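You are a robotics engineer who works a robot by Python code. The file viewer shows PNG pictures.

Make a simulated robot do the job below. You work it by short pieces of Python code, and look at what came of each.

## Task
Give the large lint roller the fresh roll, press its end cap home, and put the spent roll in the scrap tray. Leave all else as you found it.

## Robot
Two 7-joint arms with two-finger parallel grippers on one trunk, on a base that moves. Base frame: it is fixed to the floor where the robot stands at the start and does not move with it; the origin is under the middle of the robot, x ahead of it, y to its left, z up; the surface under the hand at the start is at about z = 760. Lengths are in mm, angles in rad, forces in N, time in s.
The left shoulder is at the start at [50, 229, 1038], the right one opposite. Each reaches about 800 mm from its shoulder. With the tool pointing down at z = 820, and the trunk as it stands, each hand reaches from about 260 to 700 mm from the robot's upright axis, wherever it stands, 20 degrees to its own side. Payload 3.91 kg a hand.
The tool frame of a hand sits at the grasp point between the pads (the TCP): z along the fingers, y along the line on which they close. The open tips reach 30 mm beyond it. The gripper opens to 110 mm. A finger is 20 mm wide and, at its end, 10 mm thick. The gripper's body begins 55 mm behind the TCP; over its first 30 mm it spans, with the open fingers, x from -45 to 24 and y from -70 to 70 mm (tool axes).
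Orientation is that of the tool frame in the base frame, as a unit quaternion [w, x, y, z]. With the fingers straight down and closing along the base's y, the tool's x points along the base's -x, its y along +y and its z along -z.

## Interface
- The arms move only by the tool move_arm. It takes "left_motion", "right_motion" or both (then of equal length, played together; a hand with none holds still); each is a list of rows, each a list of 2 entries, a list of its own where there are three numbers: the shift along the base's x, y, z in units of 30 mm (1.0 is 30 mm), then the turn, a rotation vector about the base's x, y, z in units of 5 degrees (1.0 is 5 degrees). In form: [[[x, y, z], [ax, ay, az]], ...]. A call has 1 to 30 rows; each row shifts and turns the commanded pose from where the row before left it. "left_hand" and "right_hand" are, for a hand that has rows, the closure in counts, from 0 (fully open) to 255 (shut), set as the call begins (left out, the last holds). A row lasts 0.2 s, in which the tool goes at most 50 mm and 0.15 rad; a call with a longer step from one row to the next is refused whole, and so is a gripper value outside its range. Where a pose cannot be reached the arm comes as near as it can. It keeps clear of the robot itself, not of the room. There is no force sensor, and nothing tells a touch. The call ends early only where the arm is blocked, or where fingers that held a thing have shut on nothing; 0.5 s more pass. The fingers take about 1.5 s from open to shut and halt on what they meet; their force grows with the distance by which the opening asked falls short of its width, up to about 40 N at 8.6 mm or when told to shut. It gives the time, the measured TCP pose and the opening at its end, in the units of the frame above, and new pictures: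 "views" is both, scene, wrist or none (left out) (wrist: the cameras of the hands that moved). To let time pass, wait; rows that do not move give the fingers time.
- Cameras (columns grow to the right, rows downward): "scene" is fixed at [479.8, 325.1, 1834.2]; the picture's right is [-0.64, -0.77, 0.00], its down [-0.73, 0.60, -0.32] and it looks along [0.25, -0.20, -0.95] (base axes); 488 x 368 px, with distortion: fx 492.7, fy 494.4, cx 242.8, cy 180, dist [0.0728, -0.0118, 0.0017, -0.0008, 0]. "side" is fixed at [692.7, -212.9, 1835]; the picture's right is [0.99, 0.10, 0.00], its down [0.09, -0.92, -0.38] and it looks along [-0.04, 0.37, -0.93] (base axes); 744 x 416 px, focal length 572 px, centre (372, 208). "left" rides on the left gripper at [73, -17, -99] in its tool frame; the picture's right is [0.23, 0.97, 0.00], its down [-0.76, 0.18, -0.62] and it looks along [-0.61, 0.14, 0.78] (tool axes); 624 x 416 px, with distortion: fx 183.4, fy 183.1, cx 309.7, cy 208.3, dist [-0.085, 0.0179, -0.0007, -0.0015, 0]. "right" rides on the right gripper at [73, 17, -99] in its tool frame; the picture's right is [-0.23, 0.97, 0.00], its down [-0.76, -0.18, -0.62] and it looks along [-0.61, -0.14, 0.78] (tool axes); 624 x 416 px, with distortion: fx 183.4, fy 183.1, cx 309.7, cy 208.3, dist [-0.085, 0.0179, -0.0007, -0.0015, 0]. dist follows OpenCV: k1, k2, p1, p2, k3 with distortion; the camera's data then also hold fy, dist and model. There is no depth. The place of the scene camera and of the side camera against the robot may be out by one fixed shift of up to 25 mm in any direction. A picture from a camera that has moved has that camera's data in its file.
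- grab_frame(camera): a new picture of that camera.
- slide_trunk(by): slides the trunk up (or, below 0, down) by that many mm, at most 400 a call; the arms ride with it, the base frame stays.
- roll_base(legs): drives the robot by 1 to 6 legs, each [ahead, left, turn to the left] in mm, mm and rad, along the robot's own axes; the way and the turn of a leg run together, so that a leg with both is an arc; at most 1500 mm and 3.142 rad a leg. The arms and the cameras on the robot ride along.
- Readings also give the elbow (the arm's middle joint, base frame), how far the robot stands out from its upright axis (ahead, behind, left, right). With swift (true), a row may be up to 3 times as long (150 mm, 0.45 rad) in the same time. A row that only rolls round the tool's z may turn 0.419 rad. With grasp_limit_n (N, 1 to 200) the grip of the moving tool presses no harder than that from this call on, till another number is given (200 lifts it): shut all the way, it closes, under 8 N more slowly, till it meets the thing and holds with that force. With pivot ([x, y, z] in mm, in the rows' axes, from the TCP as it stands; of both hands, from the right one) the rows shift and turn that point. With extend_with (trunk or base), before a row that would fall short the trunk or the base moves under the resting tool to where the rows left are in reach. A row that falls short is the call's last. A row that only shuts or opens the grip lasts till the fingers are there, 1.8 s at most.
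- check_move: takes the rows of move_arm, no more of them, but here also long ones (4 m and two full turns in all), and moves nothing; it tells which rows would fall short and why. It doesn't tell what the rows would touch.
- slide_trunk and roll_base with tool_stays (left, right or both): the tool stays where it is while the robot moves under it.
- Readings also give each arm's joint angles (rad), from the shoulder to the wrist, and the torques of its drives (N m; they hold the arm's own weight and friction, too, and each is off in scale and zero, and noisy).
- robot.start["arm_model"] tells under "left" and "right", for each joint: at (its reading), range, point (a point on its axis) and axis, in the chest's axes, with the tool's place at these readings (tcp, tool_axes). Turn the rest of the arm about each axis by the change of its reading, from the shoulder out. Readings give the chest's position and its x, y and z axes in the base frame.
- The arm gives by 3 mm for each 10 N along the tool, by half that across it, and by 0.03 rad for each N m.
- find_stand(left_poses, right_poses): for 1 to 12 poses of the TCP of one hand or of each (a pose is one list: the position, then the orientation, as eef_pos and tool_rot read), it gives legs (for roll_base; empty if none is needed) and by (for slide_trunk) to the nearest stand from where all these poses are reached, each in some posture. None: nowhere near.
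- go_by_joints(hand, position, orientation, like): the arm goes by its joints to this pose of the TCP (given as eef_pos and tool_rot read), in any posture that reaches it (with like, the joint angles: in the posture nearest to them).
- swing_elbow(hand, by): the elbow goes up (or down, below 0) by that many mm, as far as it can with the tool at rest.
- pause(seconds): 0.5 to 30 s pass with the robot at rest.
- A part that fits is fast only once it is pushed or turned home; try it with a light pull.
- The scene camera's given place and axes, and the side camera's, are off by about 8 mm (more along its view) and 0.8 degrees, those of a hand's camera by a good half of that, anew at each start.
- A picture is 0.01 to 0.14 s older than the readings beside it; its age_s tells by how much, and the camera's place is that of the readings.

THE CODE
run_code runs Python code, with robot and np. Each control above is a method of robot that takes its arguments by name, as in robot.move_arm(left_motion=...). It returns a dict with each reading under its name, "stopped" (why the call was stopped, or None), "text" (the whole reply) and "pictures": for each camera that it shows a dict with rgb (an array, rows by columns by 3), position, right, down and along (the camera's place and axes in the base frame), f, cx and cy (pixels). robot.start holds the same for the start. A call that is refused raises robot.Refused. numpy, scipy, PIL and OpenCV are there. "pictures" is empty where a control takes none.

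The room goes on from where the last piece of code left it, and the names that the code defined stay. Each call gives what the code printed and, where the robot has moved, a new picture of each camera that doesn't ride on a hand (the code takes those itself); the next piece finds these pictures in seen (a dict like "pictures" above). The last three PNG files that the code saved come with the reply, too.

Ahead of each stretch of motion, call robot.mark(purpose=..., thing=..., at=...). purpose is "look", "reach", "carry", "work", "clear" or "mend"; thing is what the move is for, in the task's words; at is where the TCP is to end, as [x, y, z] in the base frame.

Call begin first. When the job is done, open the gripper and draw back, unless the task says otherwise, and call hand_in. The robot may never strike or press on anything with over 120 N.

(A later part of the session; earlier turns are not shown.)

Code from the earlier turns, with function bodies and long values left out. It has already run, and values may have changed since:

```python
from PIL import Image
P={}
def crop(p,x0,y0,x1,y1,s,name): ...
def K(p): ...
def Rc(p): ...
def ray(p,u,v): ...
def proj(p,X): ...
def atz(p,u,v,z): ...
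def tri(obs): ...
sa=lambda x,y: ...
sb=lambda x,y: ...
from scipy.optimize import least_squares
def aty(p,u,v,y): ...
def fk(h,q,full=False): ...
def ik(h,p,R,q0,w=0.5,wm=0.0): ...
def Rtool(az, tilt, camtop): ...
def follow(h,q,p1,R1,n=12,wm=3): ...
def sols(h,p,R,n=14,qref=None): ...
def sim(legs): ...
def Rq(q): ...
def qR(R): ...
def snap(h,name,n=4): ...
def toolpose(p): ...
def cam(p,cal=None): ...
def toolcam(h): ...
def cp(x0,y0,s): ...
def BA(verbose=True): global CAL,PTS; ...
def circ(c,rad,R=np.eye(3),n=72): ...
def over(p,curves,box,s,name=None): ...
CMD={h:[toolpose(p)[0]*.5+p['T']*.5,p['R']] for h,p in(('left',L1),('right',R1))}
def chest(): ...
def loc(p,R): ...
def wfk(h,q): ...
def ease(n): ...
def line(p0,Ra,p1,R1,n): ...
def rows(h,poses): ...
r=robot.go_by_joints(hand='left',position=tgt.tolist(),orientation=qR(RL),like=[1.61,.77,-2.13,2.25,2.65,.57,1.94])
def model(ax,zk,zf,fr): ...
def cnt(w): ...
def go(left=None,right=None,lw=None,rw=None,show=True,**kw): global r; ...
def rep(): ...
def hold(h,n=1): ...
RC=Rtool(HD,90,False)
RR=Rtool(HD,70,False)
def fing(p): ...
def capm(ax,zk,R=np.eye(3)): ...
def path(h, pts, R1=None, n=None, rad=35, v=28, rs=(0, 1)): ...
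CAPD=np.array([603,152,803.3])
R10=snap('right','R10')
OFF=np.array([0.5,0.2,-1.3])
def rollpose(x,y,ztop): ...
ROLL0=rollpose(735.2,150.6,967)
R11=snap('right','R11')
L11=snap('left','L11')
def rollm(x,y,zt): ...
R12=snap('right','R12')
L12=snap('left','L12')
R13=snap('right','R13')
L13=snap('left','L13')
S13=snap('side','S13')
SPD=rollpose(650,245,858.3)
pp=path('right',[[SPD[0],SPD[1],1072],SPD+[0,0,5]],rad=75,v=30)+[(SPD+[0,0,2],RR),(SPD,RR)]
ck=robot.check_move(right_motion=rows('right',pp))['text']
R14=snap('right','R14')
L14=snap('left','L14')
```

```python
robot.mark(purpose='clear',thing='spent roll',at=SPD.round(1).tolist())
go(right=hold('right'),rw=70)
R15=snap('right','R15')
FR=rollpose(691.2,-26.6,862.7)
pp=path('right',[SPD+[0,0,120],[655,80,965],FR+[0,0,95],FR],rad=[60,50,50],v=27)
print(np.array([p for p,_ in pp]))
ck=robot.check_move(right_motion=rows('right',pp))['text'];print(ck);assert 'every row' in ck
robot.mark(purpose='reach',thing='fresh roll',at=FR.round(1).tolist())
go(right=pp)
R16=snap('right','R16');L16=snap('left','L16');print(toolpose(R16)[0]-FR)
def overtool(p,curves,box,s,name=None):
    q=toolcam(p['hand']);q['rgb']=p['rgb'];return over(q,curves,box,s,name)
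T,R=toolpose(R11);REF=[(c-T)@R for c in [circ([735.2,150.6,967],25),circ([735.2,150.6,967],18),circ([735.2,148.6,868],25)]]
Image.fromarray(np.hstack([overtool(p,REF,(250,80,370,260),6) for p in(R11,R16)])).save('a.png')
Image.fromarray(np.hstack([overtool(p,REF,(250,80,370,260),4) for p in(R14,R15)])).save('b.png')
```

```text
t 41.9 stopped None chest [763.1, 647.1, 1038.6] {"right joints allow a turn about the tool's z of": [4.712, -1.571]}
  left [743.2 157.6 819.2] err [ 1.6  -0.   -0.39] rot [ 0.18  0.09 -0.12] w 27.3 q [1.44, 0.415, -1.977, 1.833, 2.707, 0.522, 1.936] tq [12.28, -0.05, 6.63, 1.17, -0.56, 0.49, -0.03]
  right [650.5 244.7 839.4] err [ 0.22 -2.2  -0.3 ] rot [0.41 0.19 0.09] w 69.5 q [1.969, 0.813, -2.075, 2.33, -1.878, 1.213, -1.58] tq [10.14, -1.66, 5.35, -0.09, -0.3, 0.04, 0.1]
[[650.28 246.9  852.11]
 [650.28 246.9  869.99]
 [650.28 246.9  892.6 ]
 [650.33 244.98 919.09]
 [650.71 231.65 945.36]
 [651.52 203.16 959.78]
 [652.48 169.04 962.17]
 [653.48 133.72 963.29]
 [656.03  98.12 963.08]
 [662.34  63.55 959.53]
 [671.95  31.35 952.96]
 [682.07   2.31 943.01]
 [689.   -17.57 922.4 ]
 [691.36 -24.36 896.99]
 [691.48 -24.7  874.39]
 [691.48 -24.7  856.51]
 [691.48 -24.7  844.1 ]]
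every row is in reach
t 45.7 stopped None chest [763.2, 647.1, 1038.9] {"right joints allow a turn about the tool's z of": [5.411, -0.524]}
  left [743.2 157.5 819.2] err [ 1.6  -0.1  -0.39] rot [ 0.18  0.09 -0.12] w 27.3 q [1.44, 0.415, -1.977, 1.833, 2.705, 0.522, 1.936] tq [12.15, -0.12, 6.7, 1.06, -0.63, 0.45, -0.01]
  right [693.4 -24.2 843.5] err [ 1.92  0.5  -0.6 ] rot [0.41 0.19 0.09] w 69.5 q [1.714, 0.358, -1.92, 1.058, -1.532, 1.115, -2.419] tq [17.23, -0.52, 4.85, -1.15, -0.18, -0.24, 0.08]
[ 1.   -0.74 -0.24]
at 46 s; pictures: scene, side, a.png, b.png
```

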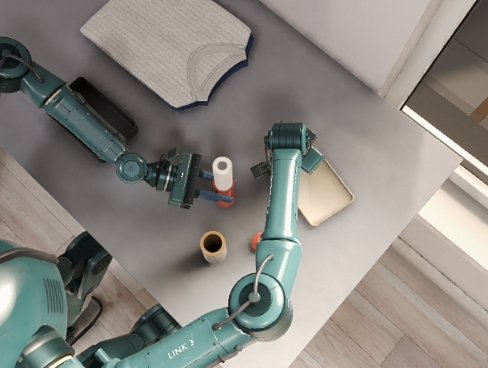

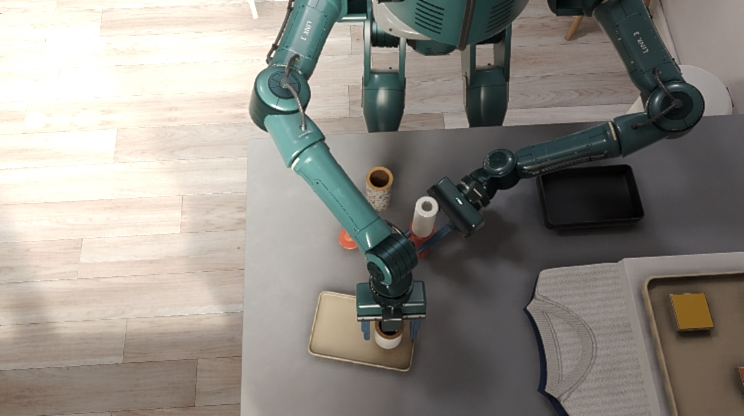

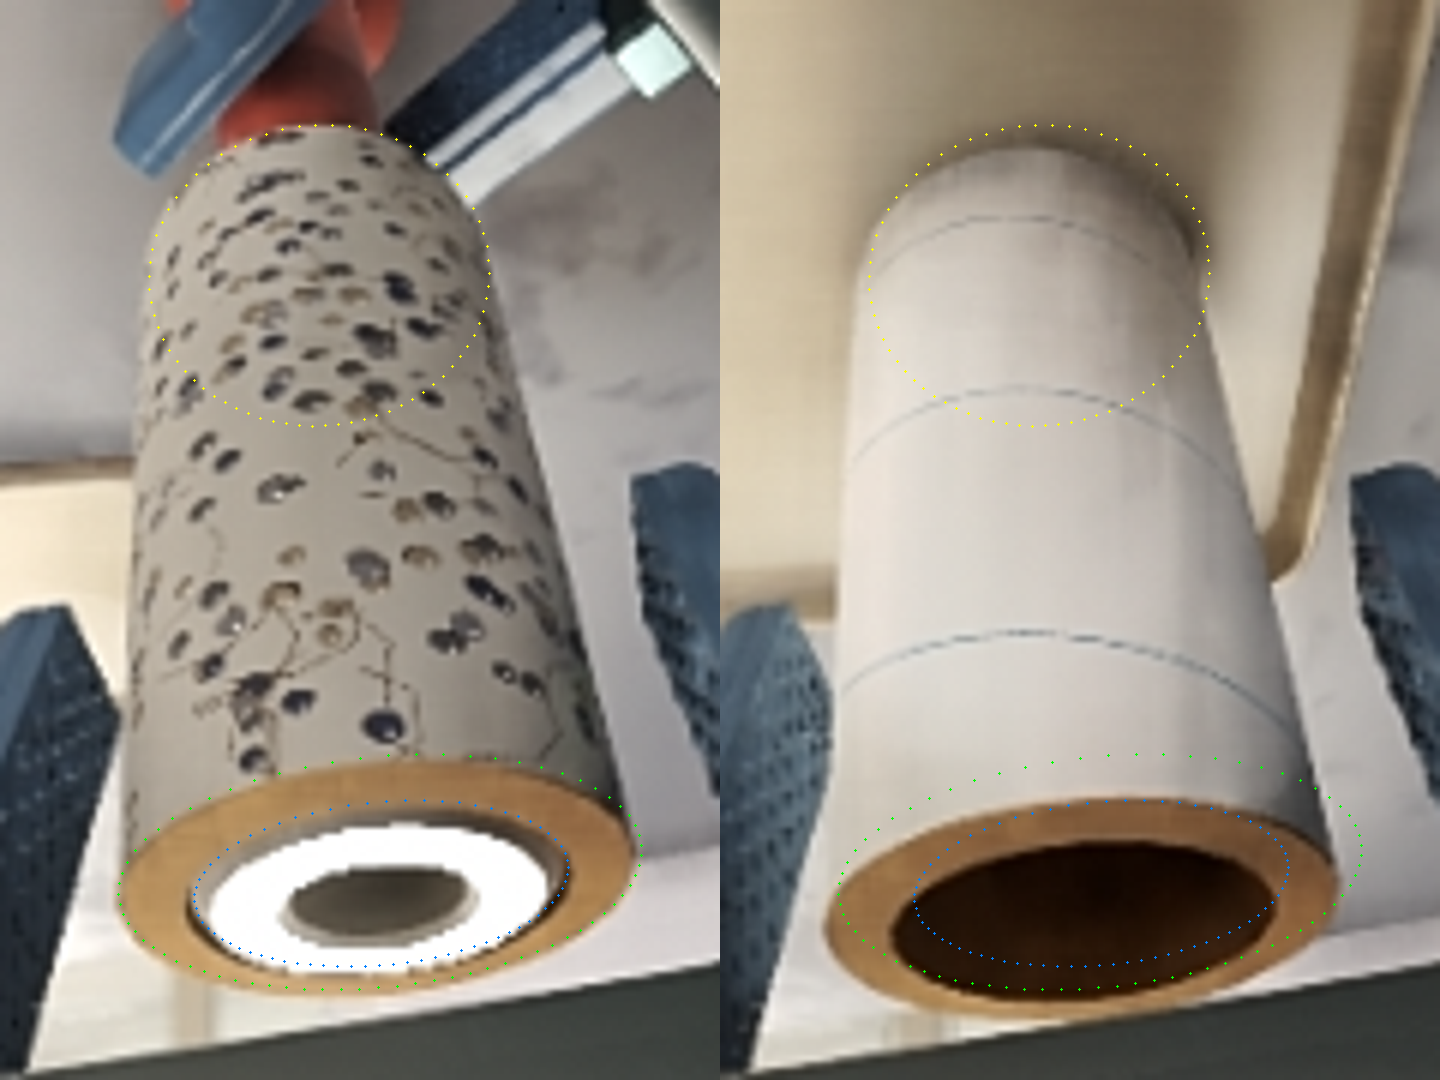

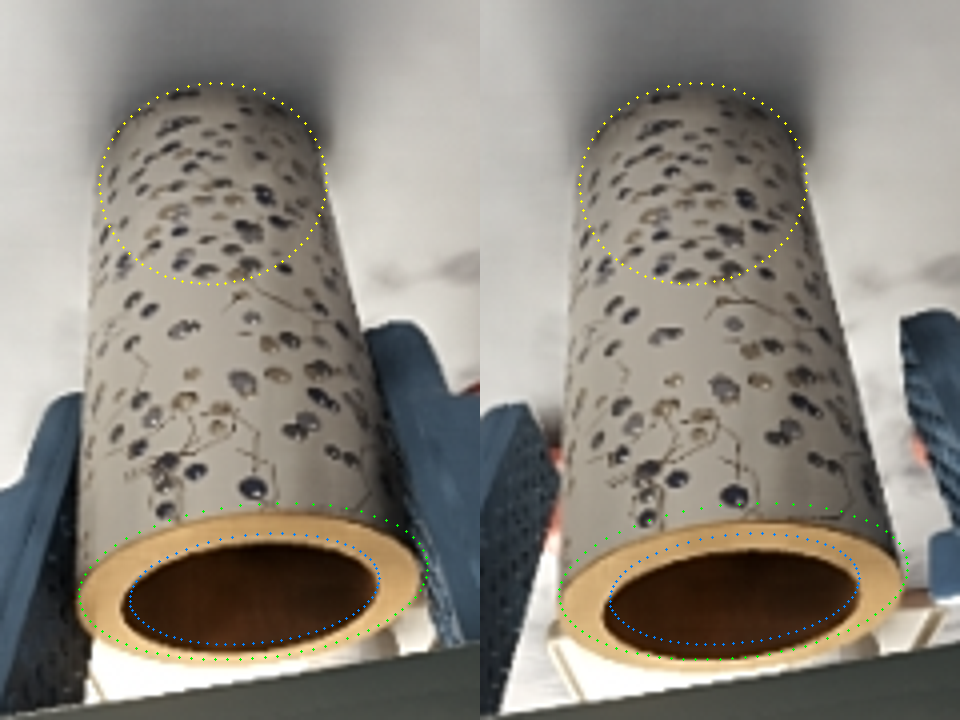

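```python
from scipy.ndimage import map_coordinates, gaussian_filter
def edges(img,uv,nrm,rng_=4,pol=0):
    t=np.arange(-rng_,rng_+.01,.2);X=uv[:,None,:]+t[None,:,None]*nrm[:,None,:]
    v=np.stack([map_coordinates(img[...,k],[X[...,1],X[...,0]],order=3,prefilter=False) for k in range(3)],-1)
    g=np.gradient(v,axis=1)
    m=np.linalg.norm(g,axis=2) if np.isscalar(pol) and pol==0 else (g@(np.ones(3)*pol))
    i=m.argmax(1);return uv+t[i][:,None]*nrm,m.max(1)
def fitcirc(p,c0,rad,Rw,pol=0,sel=None,free=np.eye(3),tool=True,rs=(5,3,1.5,1.5)):
    q=cam(toolcam(p['hand'])) if tool else cam(p);img=p['rgb'].astype(float);c=np.array(c0,float)
    sel=np.ones(120,bool) if sel is None else sel
    for rg in rs:
        uv=proj(q,circ(c,rad,Rw,120));tg=np.roll(uv,-1,0)-np.roll(uv,1,0);n=np.c_[tg[:,1],-tg[:,0]];n/=np.linalg.norm(n,axis=1)[:,None]
        if ((uv-uv.mean(0))*n).sum()<0:n=-n
        e,m=edges(img,uv,n,rg,pol)
        s=least_squares(lambda x:((proj(q,circ(c+x@free,rad,Rw,120))-e)*n).sum(1)[sel],np.zeros(len(free)),loss='cauchy',f_scale=.4);c=c+s.x@free
    return c,np.median(np.abs(s.fun))
Rw=RR.T  # world axes in the tool frame
c0=REF[1].mean(0);TOP={}
for nm,d in(('R13',[0,-1,0]),('R14',[0,-2,0]),('R15',[0,-3,0]),('R16',[-1.5,-2,2])):
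    c,e=fitcirc(P[nm],c0+Rw@d,18.5,Rw,pol=1);TOP[nm]=c;print(nm,'tool',c,'world',RR@c,round(e,2))
Image.fromarray(np.hstack([overtool(P[k],[circ(TOP[k],18.5,Rw),circ(TOP[k],25,Rw),circ(TOP[k]-99*Rw[:,2],25,Rw)],(250,80,370,260),6) for k in('R13','R16')])).save('a.png')
```

```text
R13 tool [ -6.01   0.08 -17.38] world [ 0.04  0.3  18.39] 0.1
R14 tool [ -6.23   0.03 -17.18] world [ 0.03  0.03 18.27] 0.1
R15 tool [ -6.7    0.2  -18.21] world [ 0.2  -0.04 19.4 ] 0.1
R16 tool [ -7.67  -1.38 -18.72] world [-1.26 -0.97 20.22] 0.1
at 46 s; pictures: a.png
```

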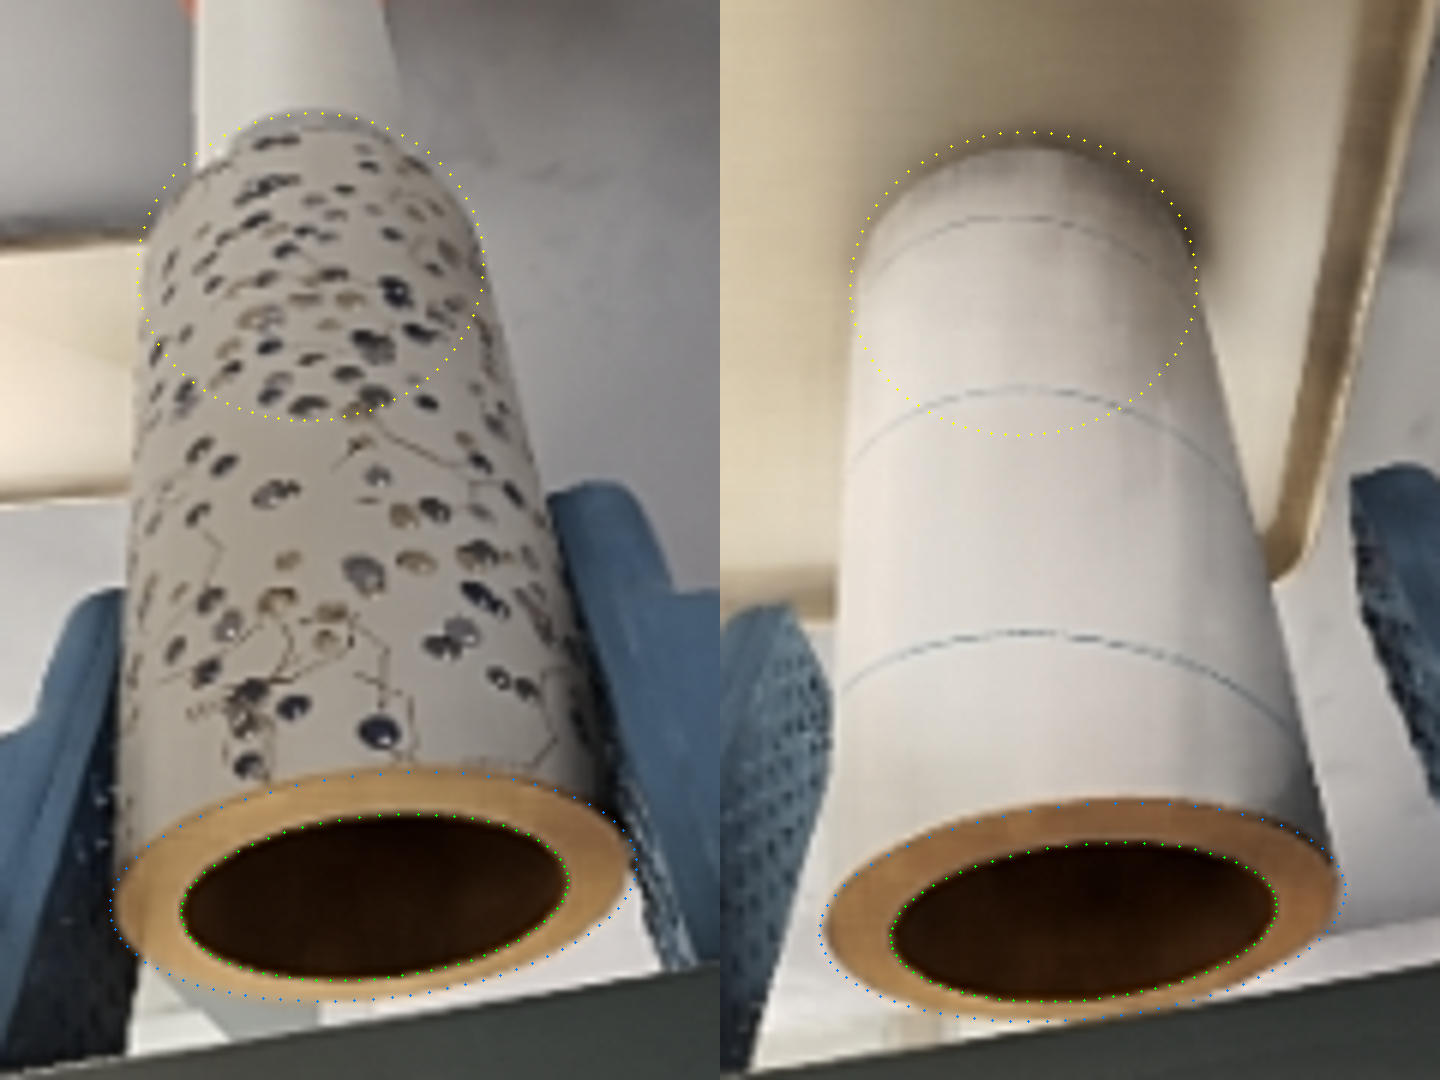

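```python
FR2=FR+RR@(TOP['R16']-TOP['R13'])
robot.mark(purpose='reach',thing='fresh roll',at=FR2.round(1).tolist())
go(right=[(FR2,RR)]*3,rw=0,grasp_limit_n=15)
R17=snap('right','R17')
TOP['R17']=fitcirc(R17,TOP['R13'],18.5,Rw,pol=1)[0];print(RR@TOP['R17'])
assert 46<r['right_gripper_width']<51.5
HOV=ROLL0+[0,0,118]
pp=path('right',[FR2+[0,0,130],[713,65,1080],HOV],rad=[50,45],v=26)
print(np.array([p for p,_ in pp]))
ck=robot.check_move(right_motion=rows('right',pp))['text'];print(ck);assert 'every row' in ck
robot.mark(purpose='carry',thing='fresh roll',at=ROLL0.round(1).tolist())
go(right=pp)
R18=snap('right','R18');L18=snap('left','L18');S18=snap('side','S18')
TOP['R18']=fitcirc(R18,TOP['R13'],18.5,Rw,pol=1)[0];print(RR@TOP['R18'])
Image.fromarray(np.hstack([overtool(p,REF,(255,40,355,160),7) for p in(R13,R18)])).save('a.png')
Image.fromarray(np.hstack([over(p,[circ([735.2,150.6,986],25),circ([735.2,150.6,1085],25)],(395,155,465,265),9) for p in(S13,S18)])).save('b.png')
```

```text
t 46.8 stopped None chest [763.2, 647.1, 1038.9] {"right joints allow a turn about the tool's z of": [5.411, -0.524]}
  left [743.3 157.5 819.2] err [ 1.7  -0.1  -0.39] rot [ 0.18  0.09 -0.12] w 27.3 q [1.44, 0.415, -1.977, 1.833, 2.705, 0.522, 1.936] tq [12.44, -0.29, 6.61, 1.3, -0.5, 0.44, -0.02]
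  right [691.  -27.1 844.4] err [ 0.82 -1.12 -1.52] rot [0.41 0.19 0.09] w 55.0 q [1.716, 0.358, -1.916, 1.045, -1.527, 1.119, -2.433] tq [16.88, -0.2, 5.24, -1.52, -0.18, -0.2, -0.06]
[ 0.68  1.18 17.2 ]
Traceback (most recent call last):
  File "code28", line 7, in <module>
    assert 46<r['right_gripper_width']<51.5
           ^^^^^^^^^^^^^^^^^^^^^^^^^^^^^^^^
AssertionError
at 47 s; pictures: scene, side
```

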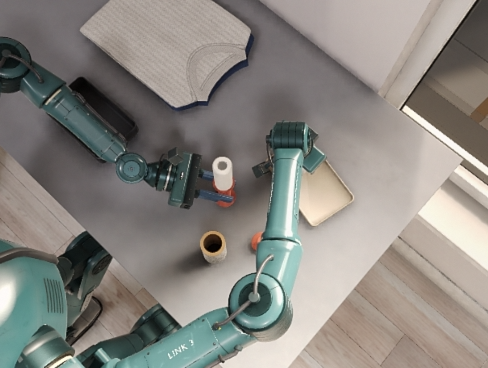

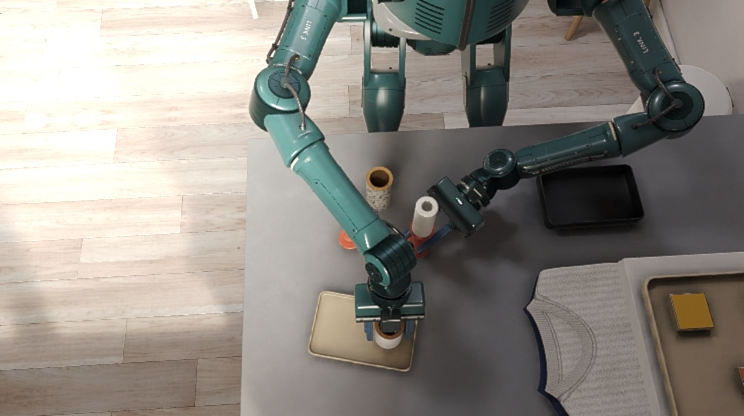

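```python
go(right=hold('right'),rw=0)
R17=snap('right','R17')
TOP['R17']=fitcirc(R17,TOP['R13'],18.5,Rw,pol=1)[0];print(RR@TOP['R17'])
Image.fromarray(np.hstack([overtool(p,REF,(250,80,370,260),5) for p in(R13,R17)])).save('a.png')
```

```text
t 48.0 stopped None chest [763.2, 647.1, 1038.9] {"right joints allow a turn about the tool's z of": [5.411, -0.524]}
  left [743.2 157.5 819.2] err [ 1.6  -0.1  -0.39] rot [ 0.18  0.09 -0.12] w 27.3 q [1.44, 0.415, -1.977, 1.833, 2.707, 0.522, 1.936] tq [12.45, -0.13, 6.49, 1.31, -0.55, 0.45, -0.03]
  right [690.5 -26.6 844.3] err [ 0.32 -0.62 -1.62] rot [0.25 0.01 0.04] w 48.6 q [1.717, 0.361, -1.916, 1.051, -1.529, 1.119, -2.431] tq [17.13, -0.4, 5.0, -1.0, -0.22, -0.17, 0.08]
[-0.05  1.16 17.31]
at 48 s; pictures: scene, side, a.png
```

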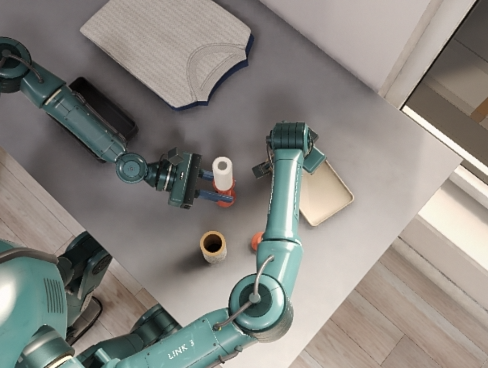

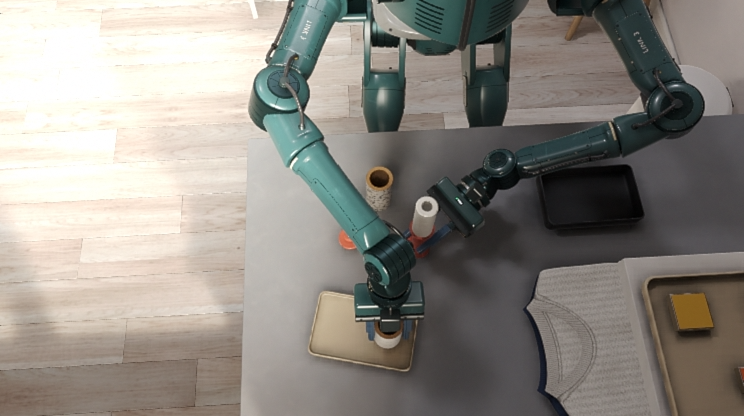

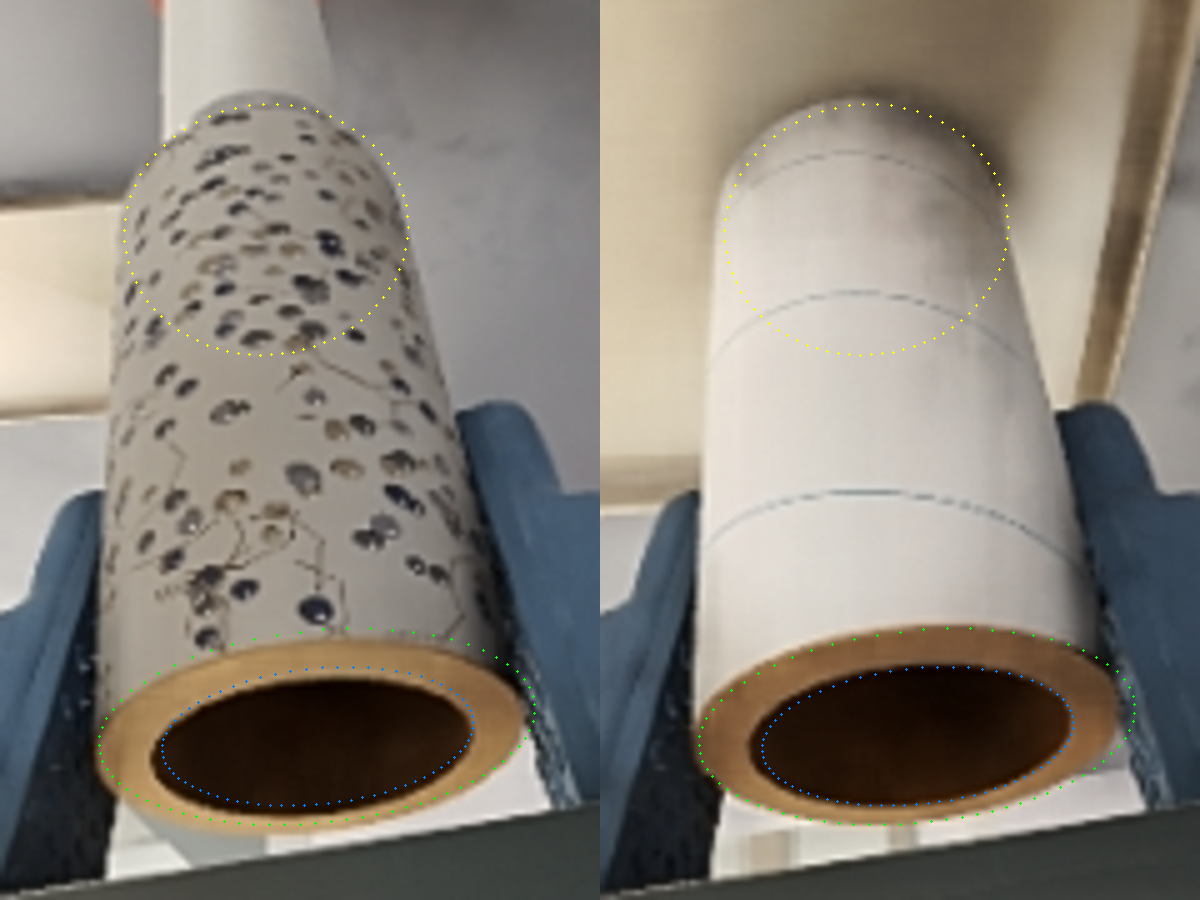

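```python
ROLL1=ROLL0-RR@(TOP['R17']-TOP['R13']);HOV=ROLL1+[0,0,118]
pp=path('right',[FR2+[0,0,130],[713,65,1080],HOV],rad=[50,45],v=26)
print(np.array([p for p,_ in pp]))
ck=robot.check_move(right_motion=rows('right',pp))['text'];print(ck);assert 'every row' in ck
robot.mark(purpose='carry',thing='fresh roll',at=ROLL1.round(1).tolist())
go(right=pp)
R18=snap('right','R18');L18=snap('left','L18');S18=snap('side','S18')
TOP['R18']=fitcirc(R18,TOP['R13'],18.5,Rw,pol=1)[0];print(RR@TOP['R18'])
Image.fromarray(np.hstack([overtool(p,REF,(255,40,355,160),7) for p in(R13,R18)])).save('a.png')
Image.fromarray(np.hstack([over(p,[circ([735.2,150.6,986],25),circ([735.2,150.6,1085],25)],(395,155,465,265),9) for p in(S13,S18)])).save('b.png')
```

```text
[[ 690.18  -25.98  857.96]
 [ 690.18  -25.98  875.95]
 [ 690.18  -25.98  898.91]
 [ 690.18  -25.98  925.84]
 [ 690.95  -22.89  955.51]
 [ 693.61  -12.3   985.37]
 [ 698.16    5.85 1012.31]
 [ 703.51   27.19 1036.74]
 [ 709.03   49.08 1059.17]
 [ 715.65   74.97 1072.16]
 [ 722.33  100.83 1074.52]
 [ 728.07  122.86 1071.64]
 [ 732.56  140.1  1069.15]
 [ 735.57  151.64 1067.48]]
every row is in reach
t 51.2 stopped None chest [763.2, 646.8, 1039.1] {"right joints allow a turn about the tool's z of": [5.411, -0.873]}
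  left [743.3 157.5 819.2] err [ 1.7  -0.1  -0.39] rot [ 0.1   0.06 -0.06] w 27.3 q [1.436, 0.415, -1.977, 1.831, 2.702, 0.522, 1.936] tq [12.44, -0.34, 6.62, 1.32, -0.55, 0.47, -0.01]
  right [ 735.5  151.  1068.6] err [-0.07 -0.64  1.12] rot [ 0.1  -0.16  0.07] w 48.6 q [2.22, 0.476, -1.761, 1.627, -1.304, 1.506, -2.026] tq [12.41, -0.65, 5.65, -3.65, -0.23, -0.02, -0.08]
[-0.07  0.94 17.2 ]
at 51 s; pictures: scene, side, a.png, b.png
```

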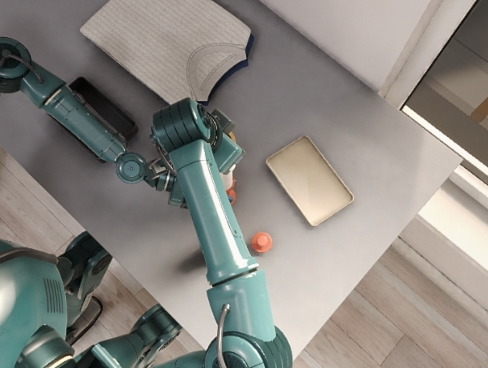

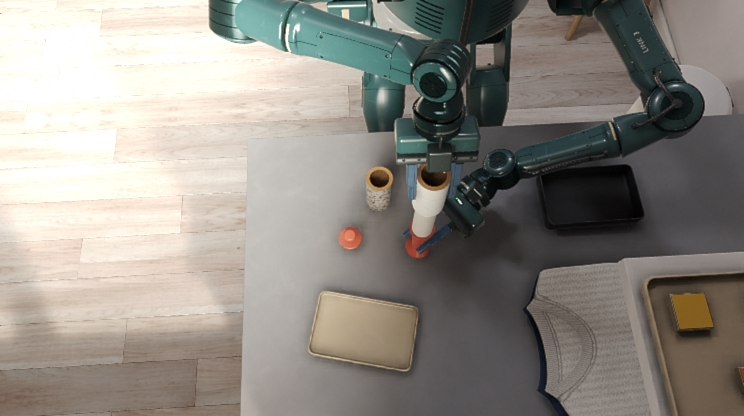

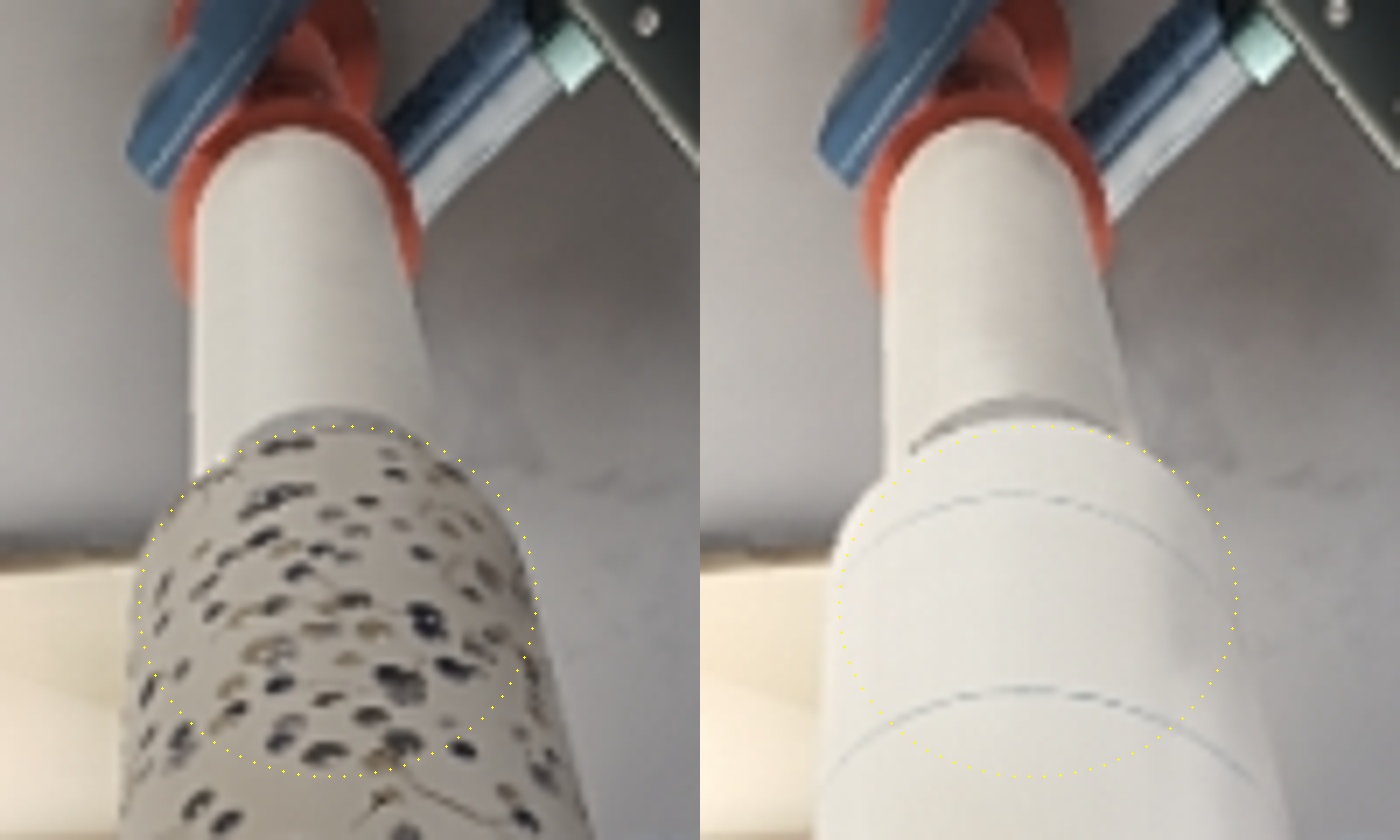

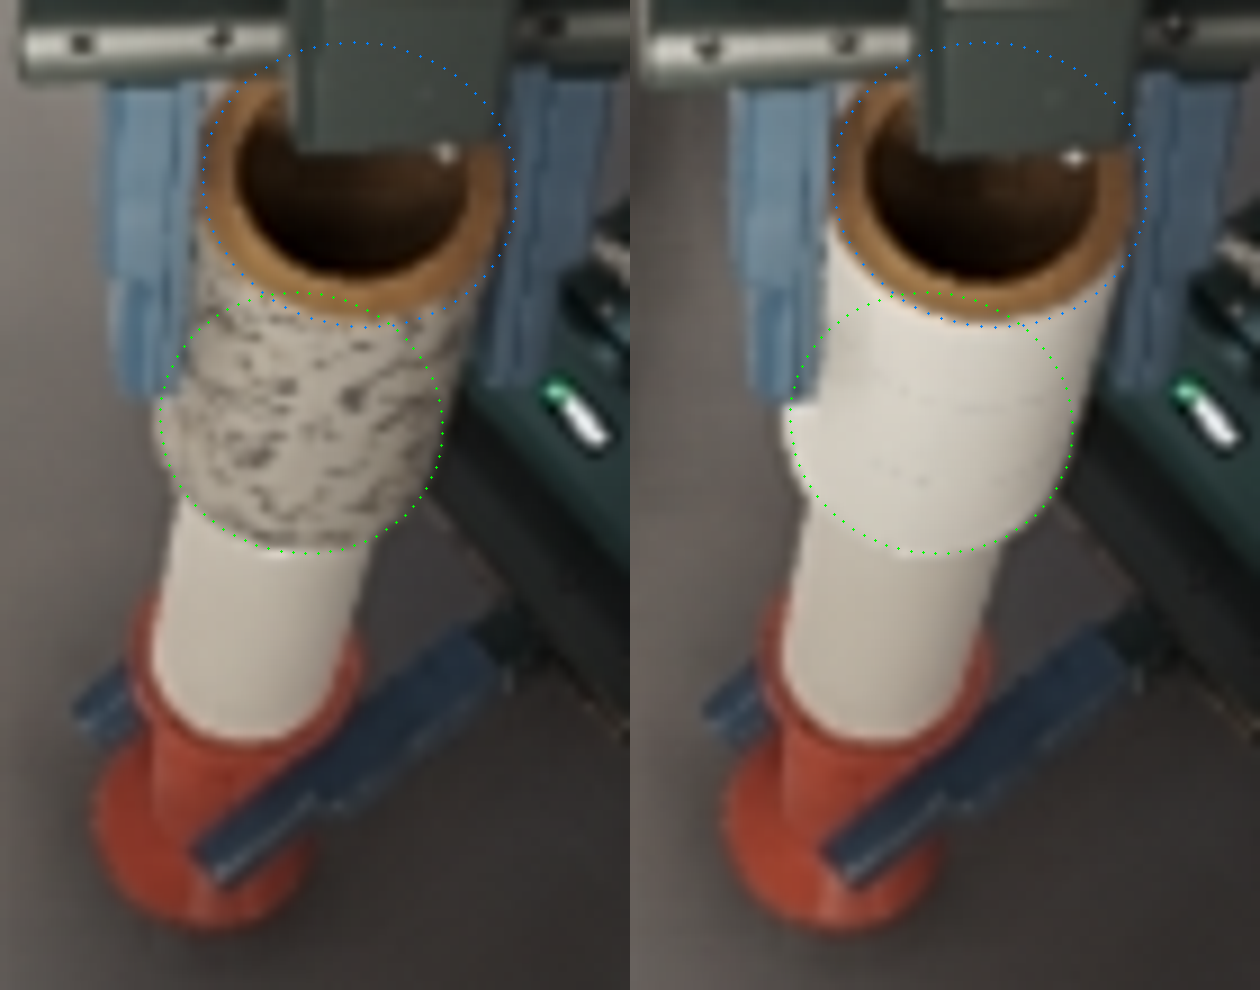

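```python
ROLL1=ROLL1+[-0.6,0.2,0]
robot.mark(purpose='carry',thing='fresh roll',at=ROLL1.round(1).tolist())
go(right=[(ROLL1+[0,0,z],RR) for z in(112,105,99,93,87)])
R19=snap('right','R19');t19=fitcirc(R19,TOP['R18'],18.5,Rw,pol=1)[0];print(RR@t19)
ok=np.linalg.norm(t19-TOP['R18'])<1.2 and r['right_eef_pos'][2]-CMD['right'][0][2]<3
if ok:
    go(right=line(*CMD['right'],ROLL1+[0,0,2],RR,7)+[(ROLL1+[0,0,-.5],RR)])
R20=snap('right','R20');L20=snap('left','L20')
Image.fromarray(np.hstack([over(p,[],(240,40,380,260),4) for p in(R12,R19,R20)])).save('a.png')
Image.fromarray(np.hstack([over(p,[],(230,0,480,260),3) for p in(L12,L20)])).save('b.png')
```

```text
t 52.7 stopped None chest [763.1, 646.7, 1038.6] {"right joints allow a turn about the tool's z of": [5.236, -1.047]}
  left [743.2 157.5 819.2] err [ 1.6  -0.1  -0.39] rot [ 0.1   0.06 -0.06] w 27.3 q [1.438, 0.415, -1.977, 1.833, 2.704, 0.522, 1.936] tq [12.02, -0.05, 6.89, 1.17, -0.62, 0.45, 0.01]
  right [ 735.2  151.7 1036.3] err [ 0.23 -0.14 -0.18] rot [ 0.1  -0.16  0.07] w 48.6 q [2.196, 0.49, -1.803, 1.689, -1.337, 1.442, -1.986] tq [12.06, -0.55, 5.97, -3.34, -0.26, -0.05, 0.07]
[-0.07  0.96 17.21]
t 54.4 stopped None chest [764.7, 647.8, 1037.4] {"right joints allow a turn about the tool's z of": [4.887, -1.047]}
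  left [743.1 157.6 819.2] err [ 1.5  -0.   -0.39] rot [ 0.05 -0.06  0.03] w 27.3 q [1.44, 0.415, -1.979, 1.833, 2.705, 0.524, 1.934] tq [12.23, 0.16, 6.56, 0.93, -0.39, 0.7, 0.02]
  right [734.7 151.5 949.8] err [-0.27 -0.34  0.82] rot [ 0.1  -0.16  0.07] w 48.6 q [2.082, 0.51, -1.902, 1.817, -1.487, 1.29, -1.871] tq [11.45, 0.17, 5.18, -2.16, -0.15, 0.12, -0.03]
at 54 s; pictures: scene, side, a.png, b.png
```

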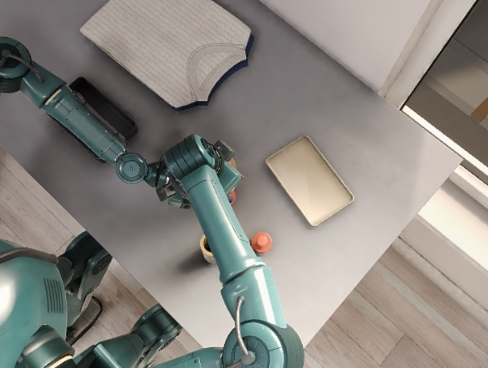

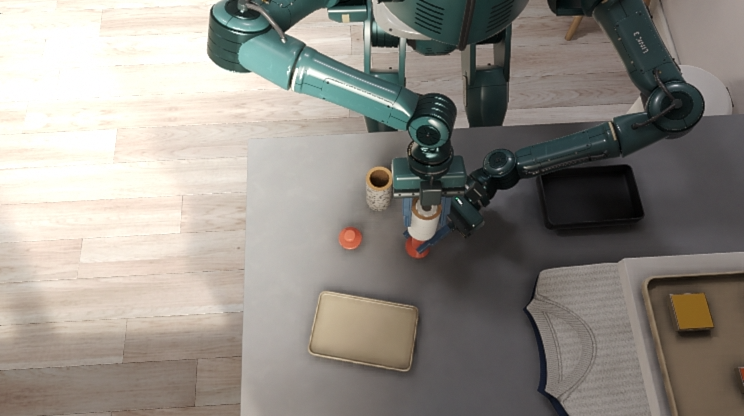

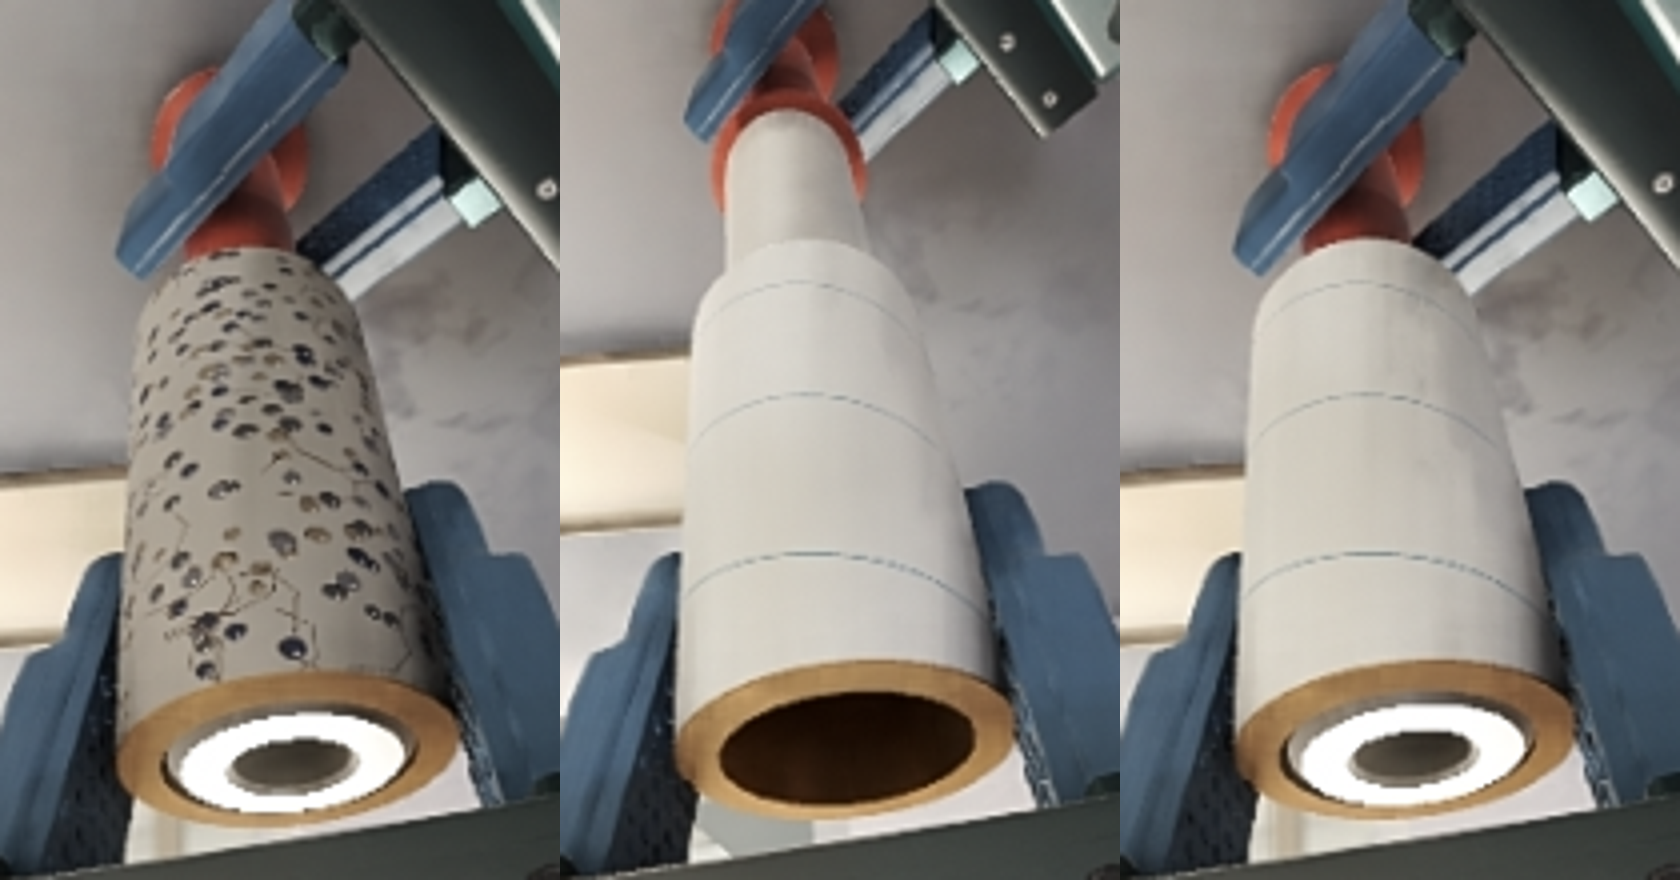

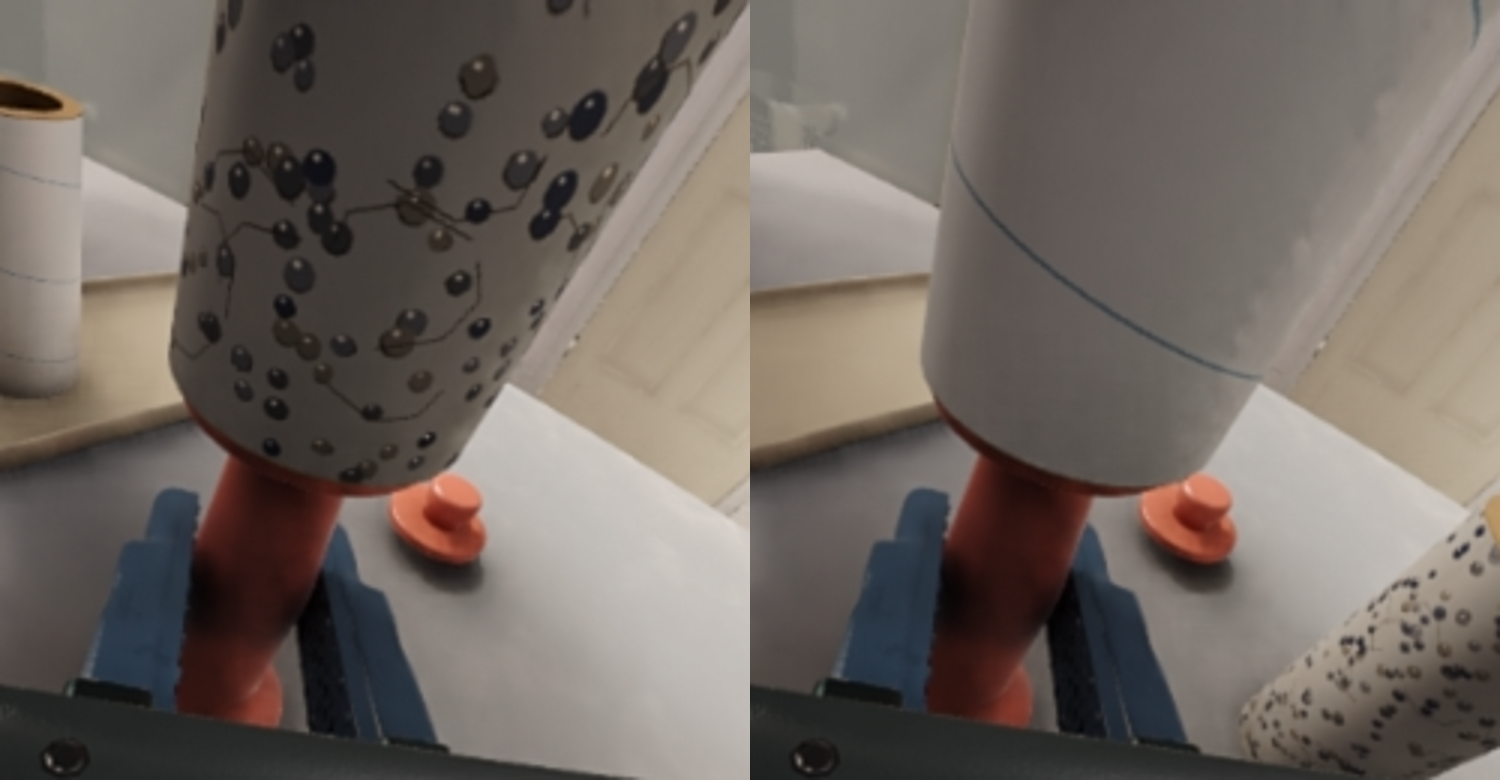

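```python
robot.mark(purpose='clear',thing='fresh roll',at=ROLL1.round(1).tolist())
go(right=hold('right'),rw=64)
assert r['right_gripper_width']>60
R21=snap('right','R21')
p0=CMD['right'][0]
pp=path('right',[[p0[0],p0[1],1030],[620,152,1030],[603,152,880],CAPD+[0,0,3]],RC,rad=[35,60,25],rs=(.15,.7))
ck=robot.check_move(right_motion=rows('right',pp))['text'];print(ck);assert 'every row' in ck
robot.mark(purpose='reach',thing='end cap',at=CAPD.round(1).tolist())
go(right=pp)
R22=snap('right','R22');L22=snap('left','L22')
Rv=RC.T;FL={}
FL['R10']=fitcirc(R10,[0,0,34],22.3,Rv,pol=np.array([-1,.5,.5]))[0]
FL['R22']=fitcirc(R22,[0,0,36],22.3,Rv,pol=np.array([-1,.5,.5]))[0];print(FL)
Image.fromarray(np.hstack([overtool(P[k],[circ(FL[k],22.3,Rv)],(260,120,360,220),7) for k in('R10','R22')])).save('a.png')
Image.fromarray(np.hstack([over(p,[],(230,0,480,260),3) for p in(L11,L22)])).save('b.png')
```

```text
t 55.2 stopped None chest [764.6, 647.7, 1037.4] {"right joints allow a turn about the tool's z of": [4.887, -1.047]}
  left [743.3 157.5 819.2] err [ 1.7  -0.1  -0.39] rot [ 0.18  0.09 -0.12] w 27.3 q [1.438, 0.415, -1.977, 1.833, 2.705, 0.522, 1.936] tq [12.36, -0.27, 6.53, 1.25, -0.52, 0.5, -0.02]
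  right [733.  151.8 949.6] err [-1.97 -0.04  0.62] rot [ 0.1  -0.16  0.07] w 63.6 q [2.079, 0.51, -1.902, 1.817, -1.491, 1.288, -1.869] tq [12.66, -0.23, 6.12, -2.49, -0.28, -0.12, 0.04]
every row is in reach
t 58.4 stopped None chest [764.6, 647.7, 1037.6] {"right joints allow a turn about the tool's z of": [5.236, -0.698]}
  left [743.2 157.5 819.2] err [ 1.6  -0.1  -0.39] rot [ 0.18  0.09 -0.12] w 27.3 q [1.438, 0.415, -1.977, 1.833, 2.705, 0.522, 1.936] tq [12.15, -0.29, 6.78, 1.01, -0.67, 0.43, 0.0]
  right [602.4 151.2 806. ] err [-0.6 -0.8 -0.3] rot [0.15 0.17 0.01] w 63.6 q [1.81, 0.78, -2.026, 1.74, -1.447, 1.269, -2.241] tq [12.62, -1.27, 5.96, -1.11, -0.04, 0.01, 0.03]
{'R10': array([ 1.61,  0.36, 30.68]), 'R22': array([ 4.08, -0.08, 32.93])}
at 58 s; pictures: scene, side, a.png, b.png
```

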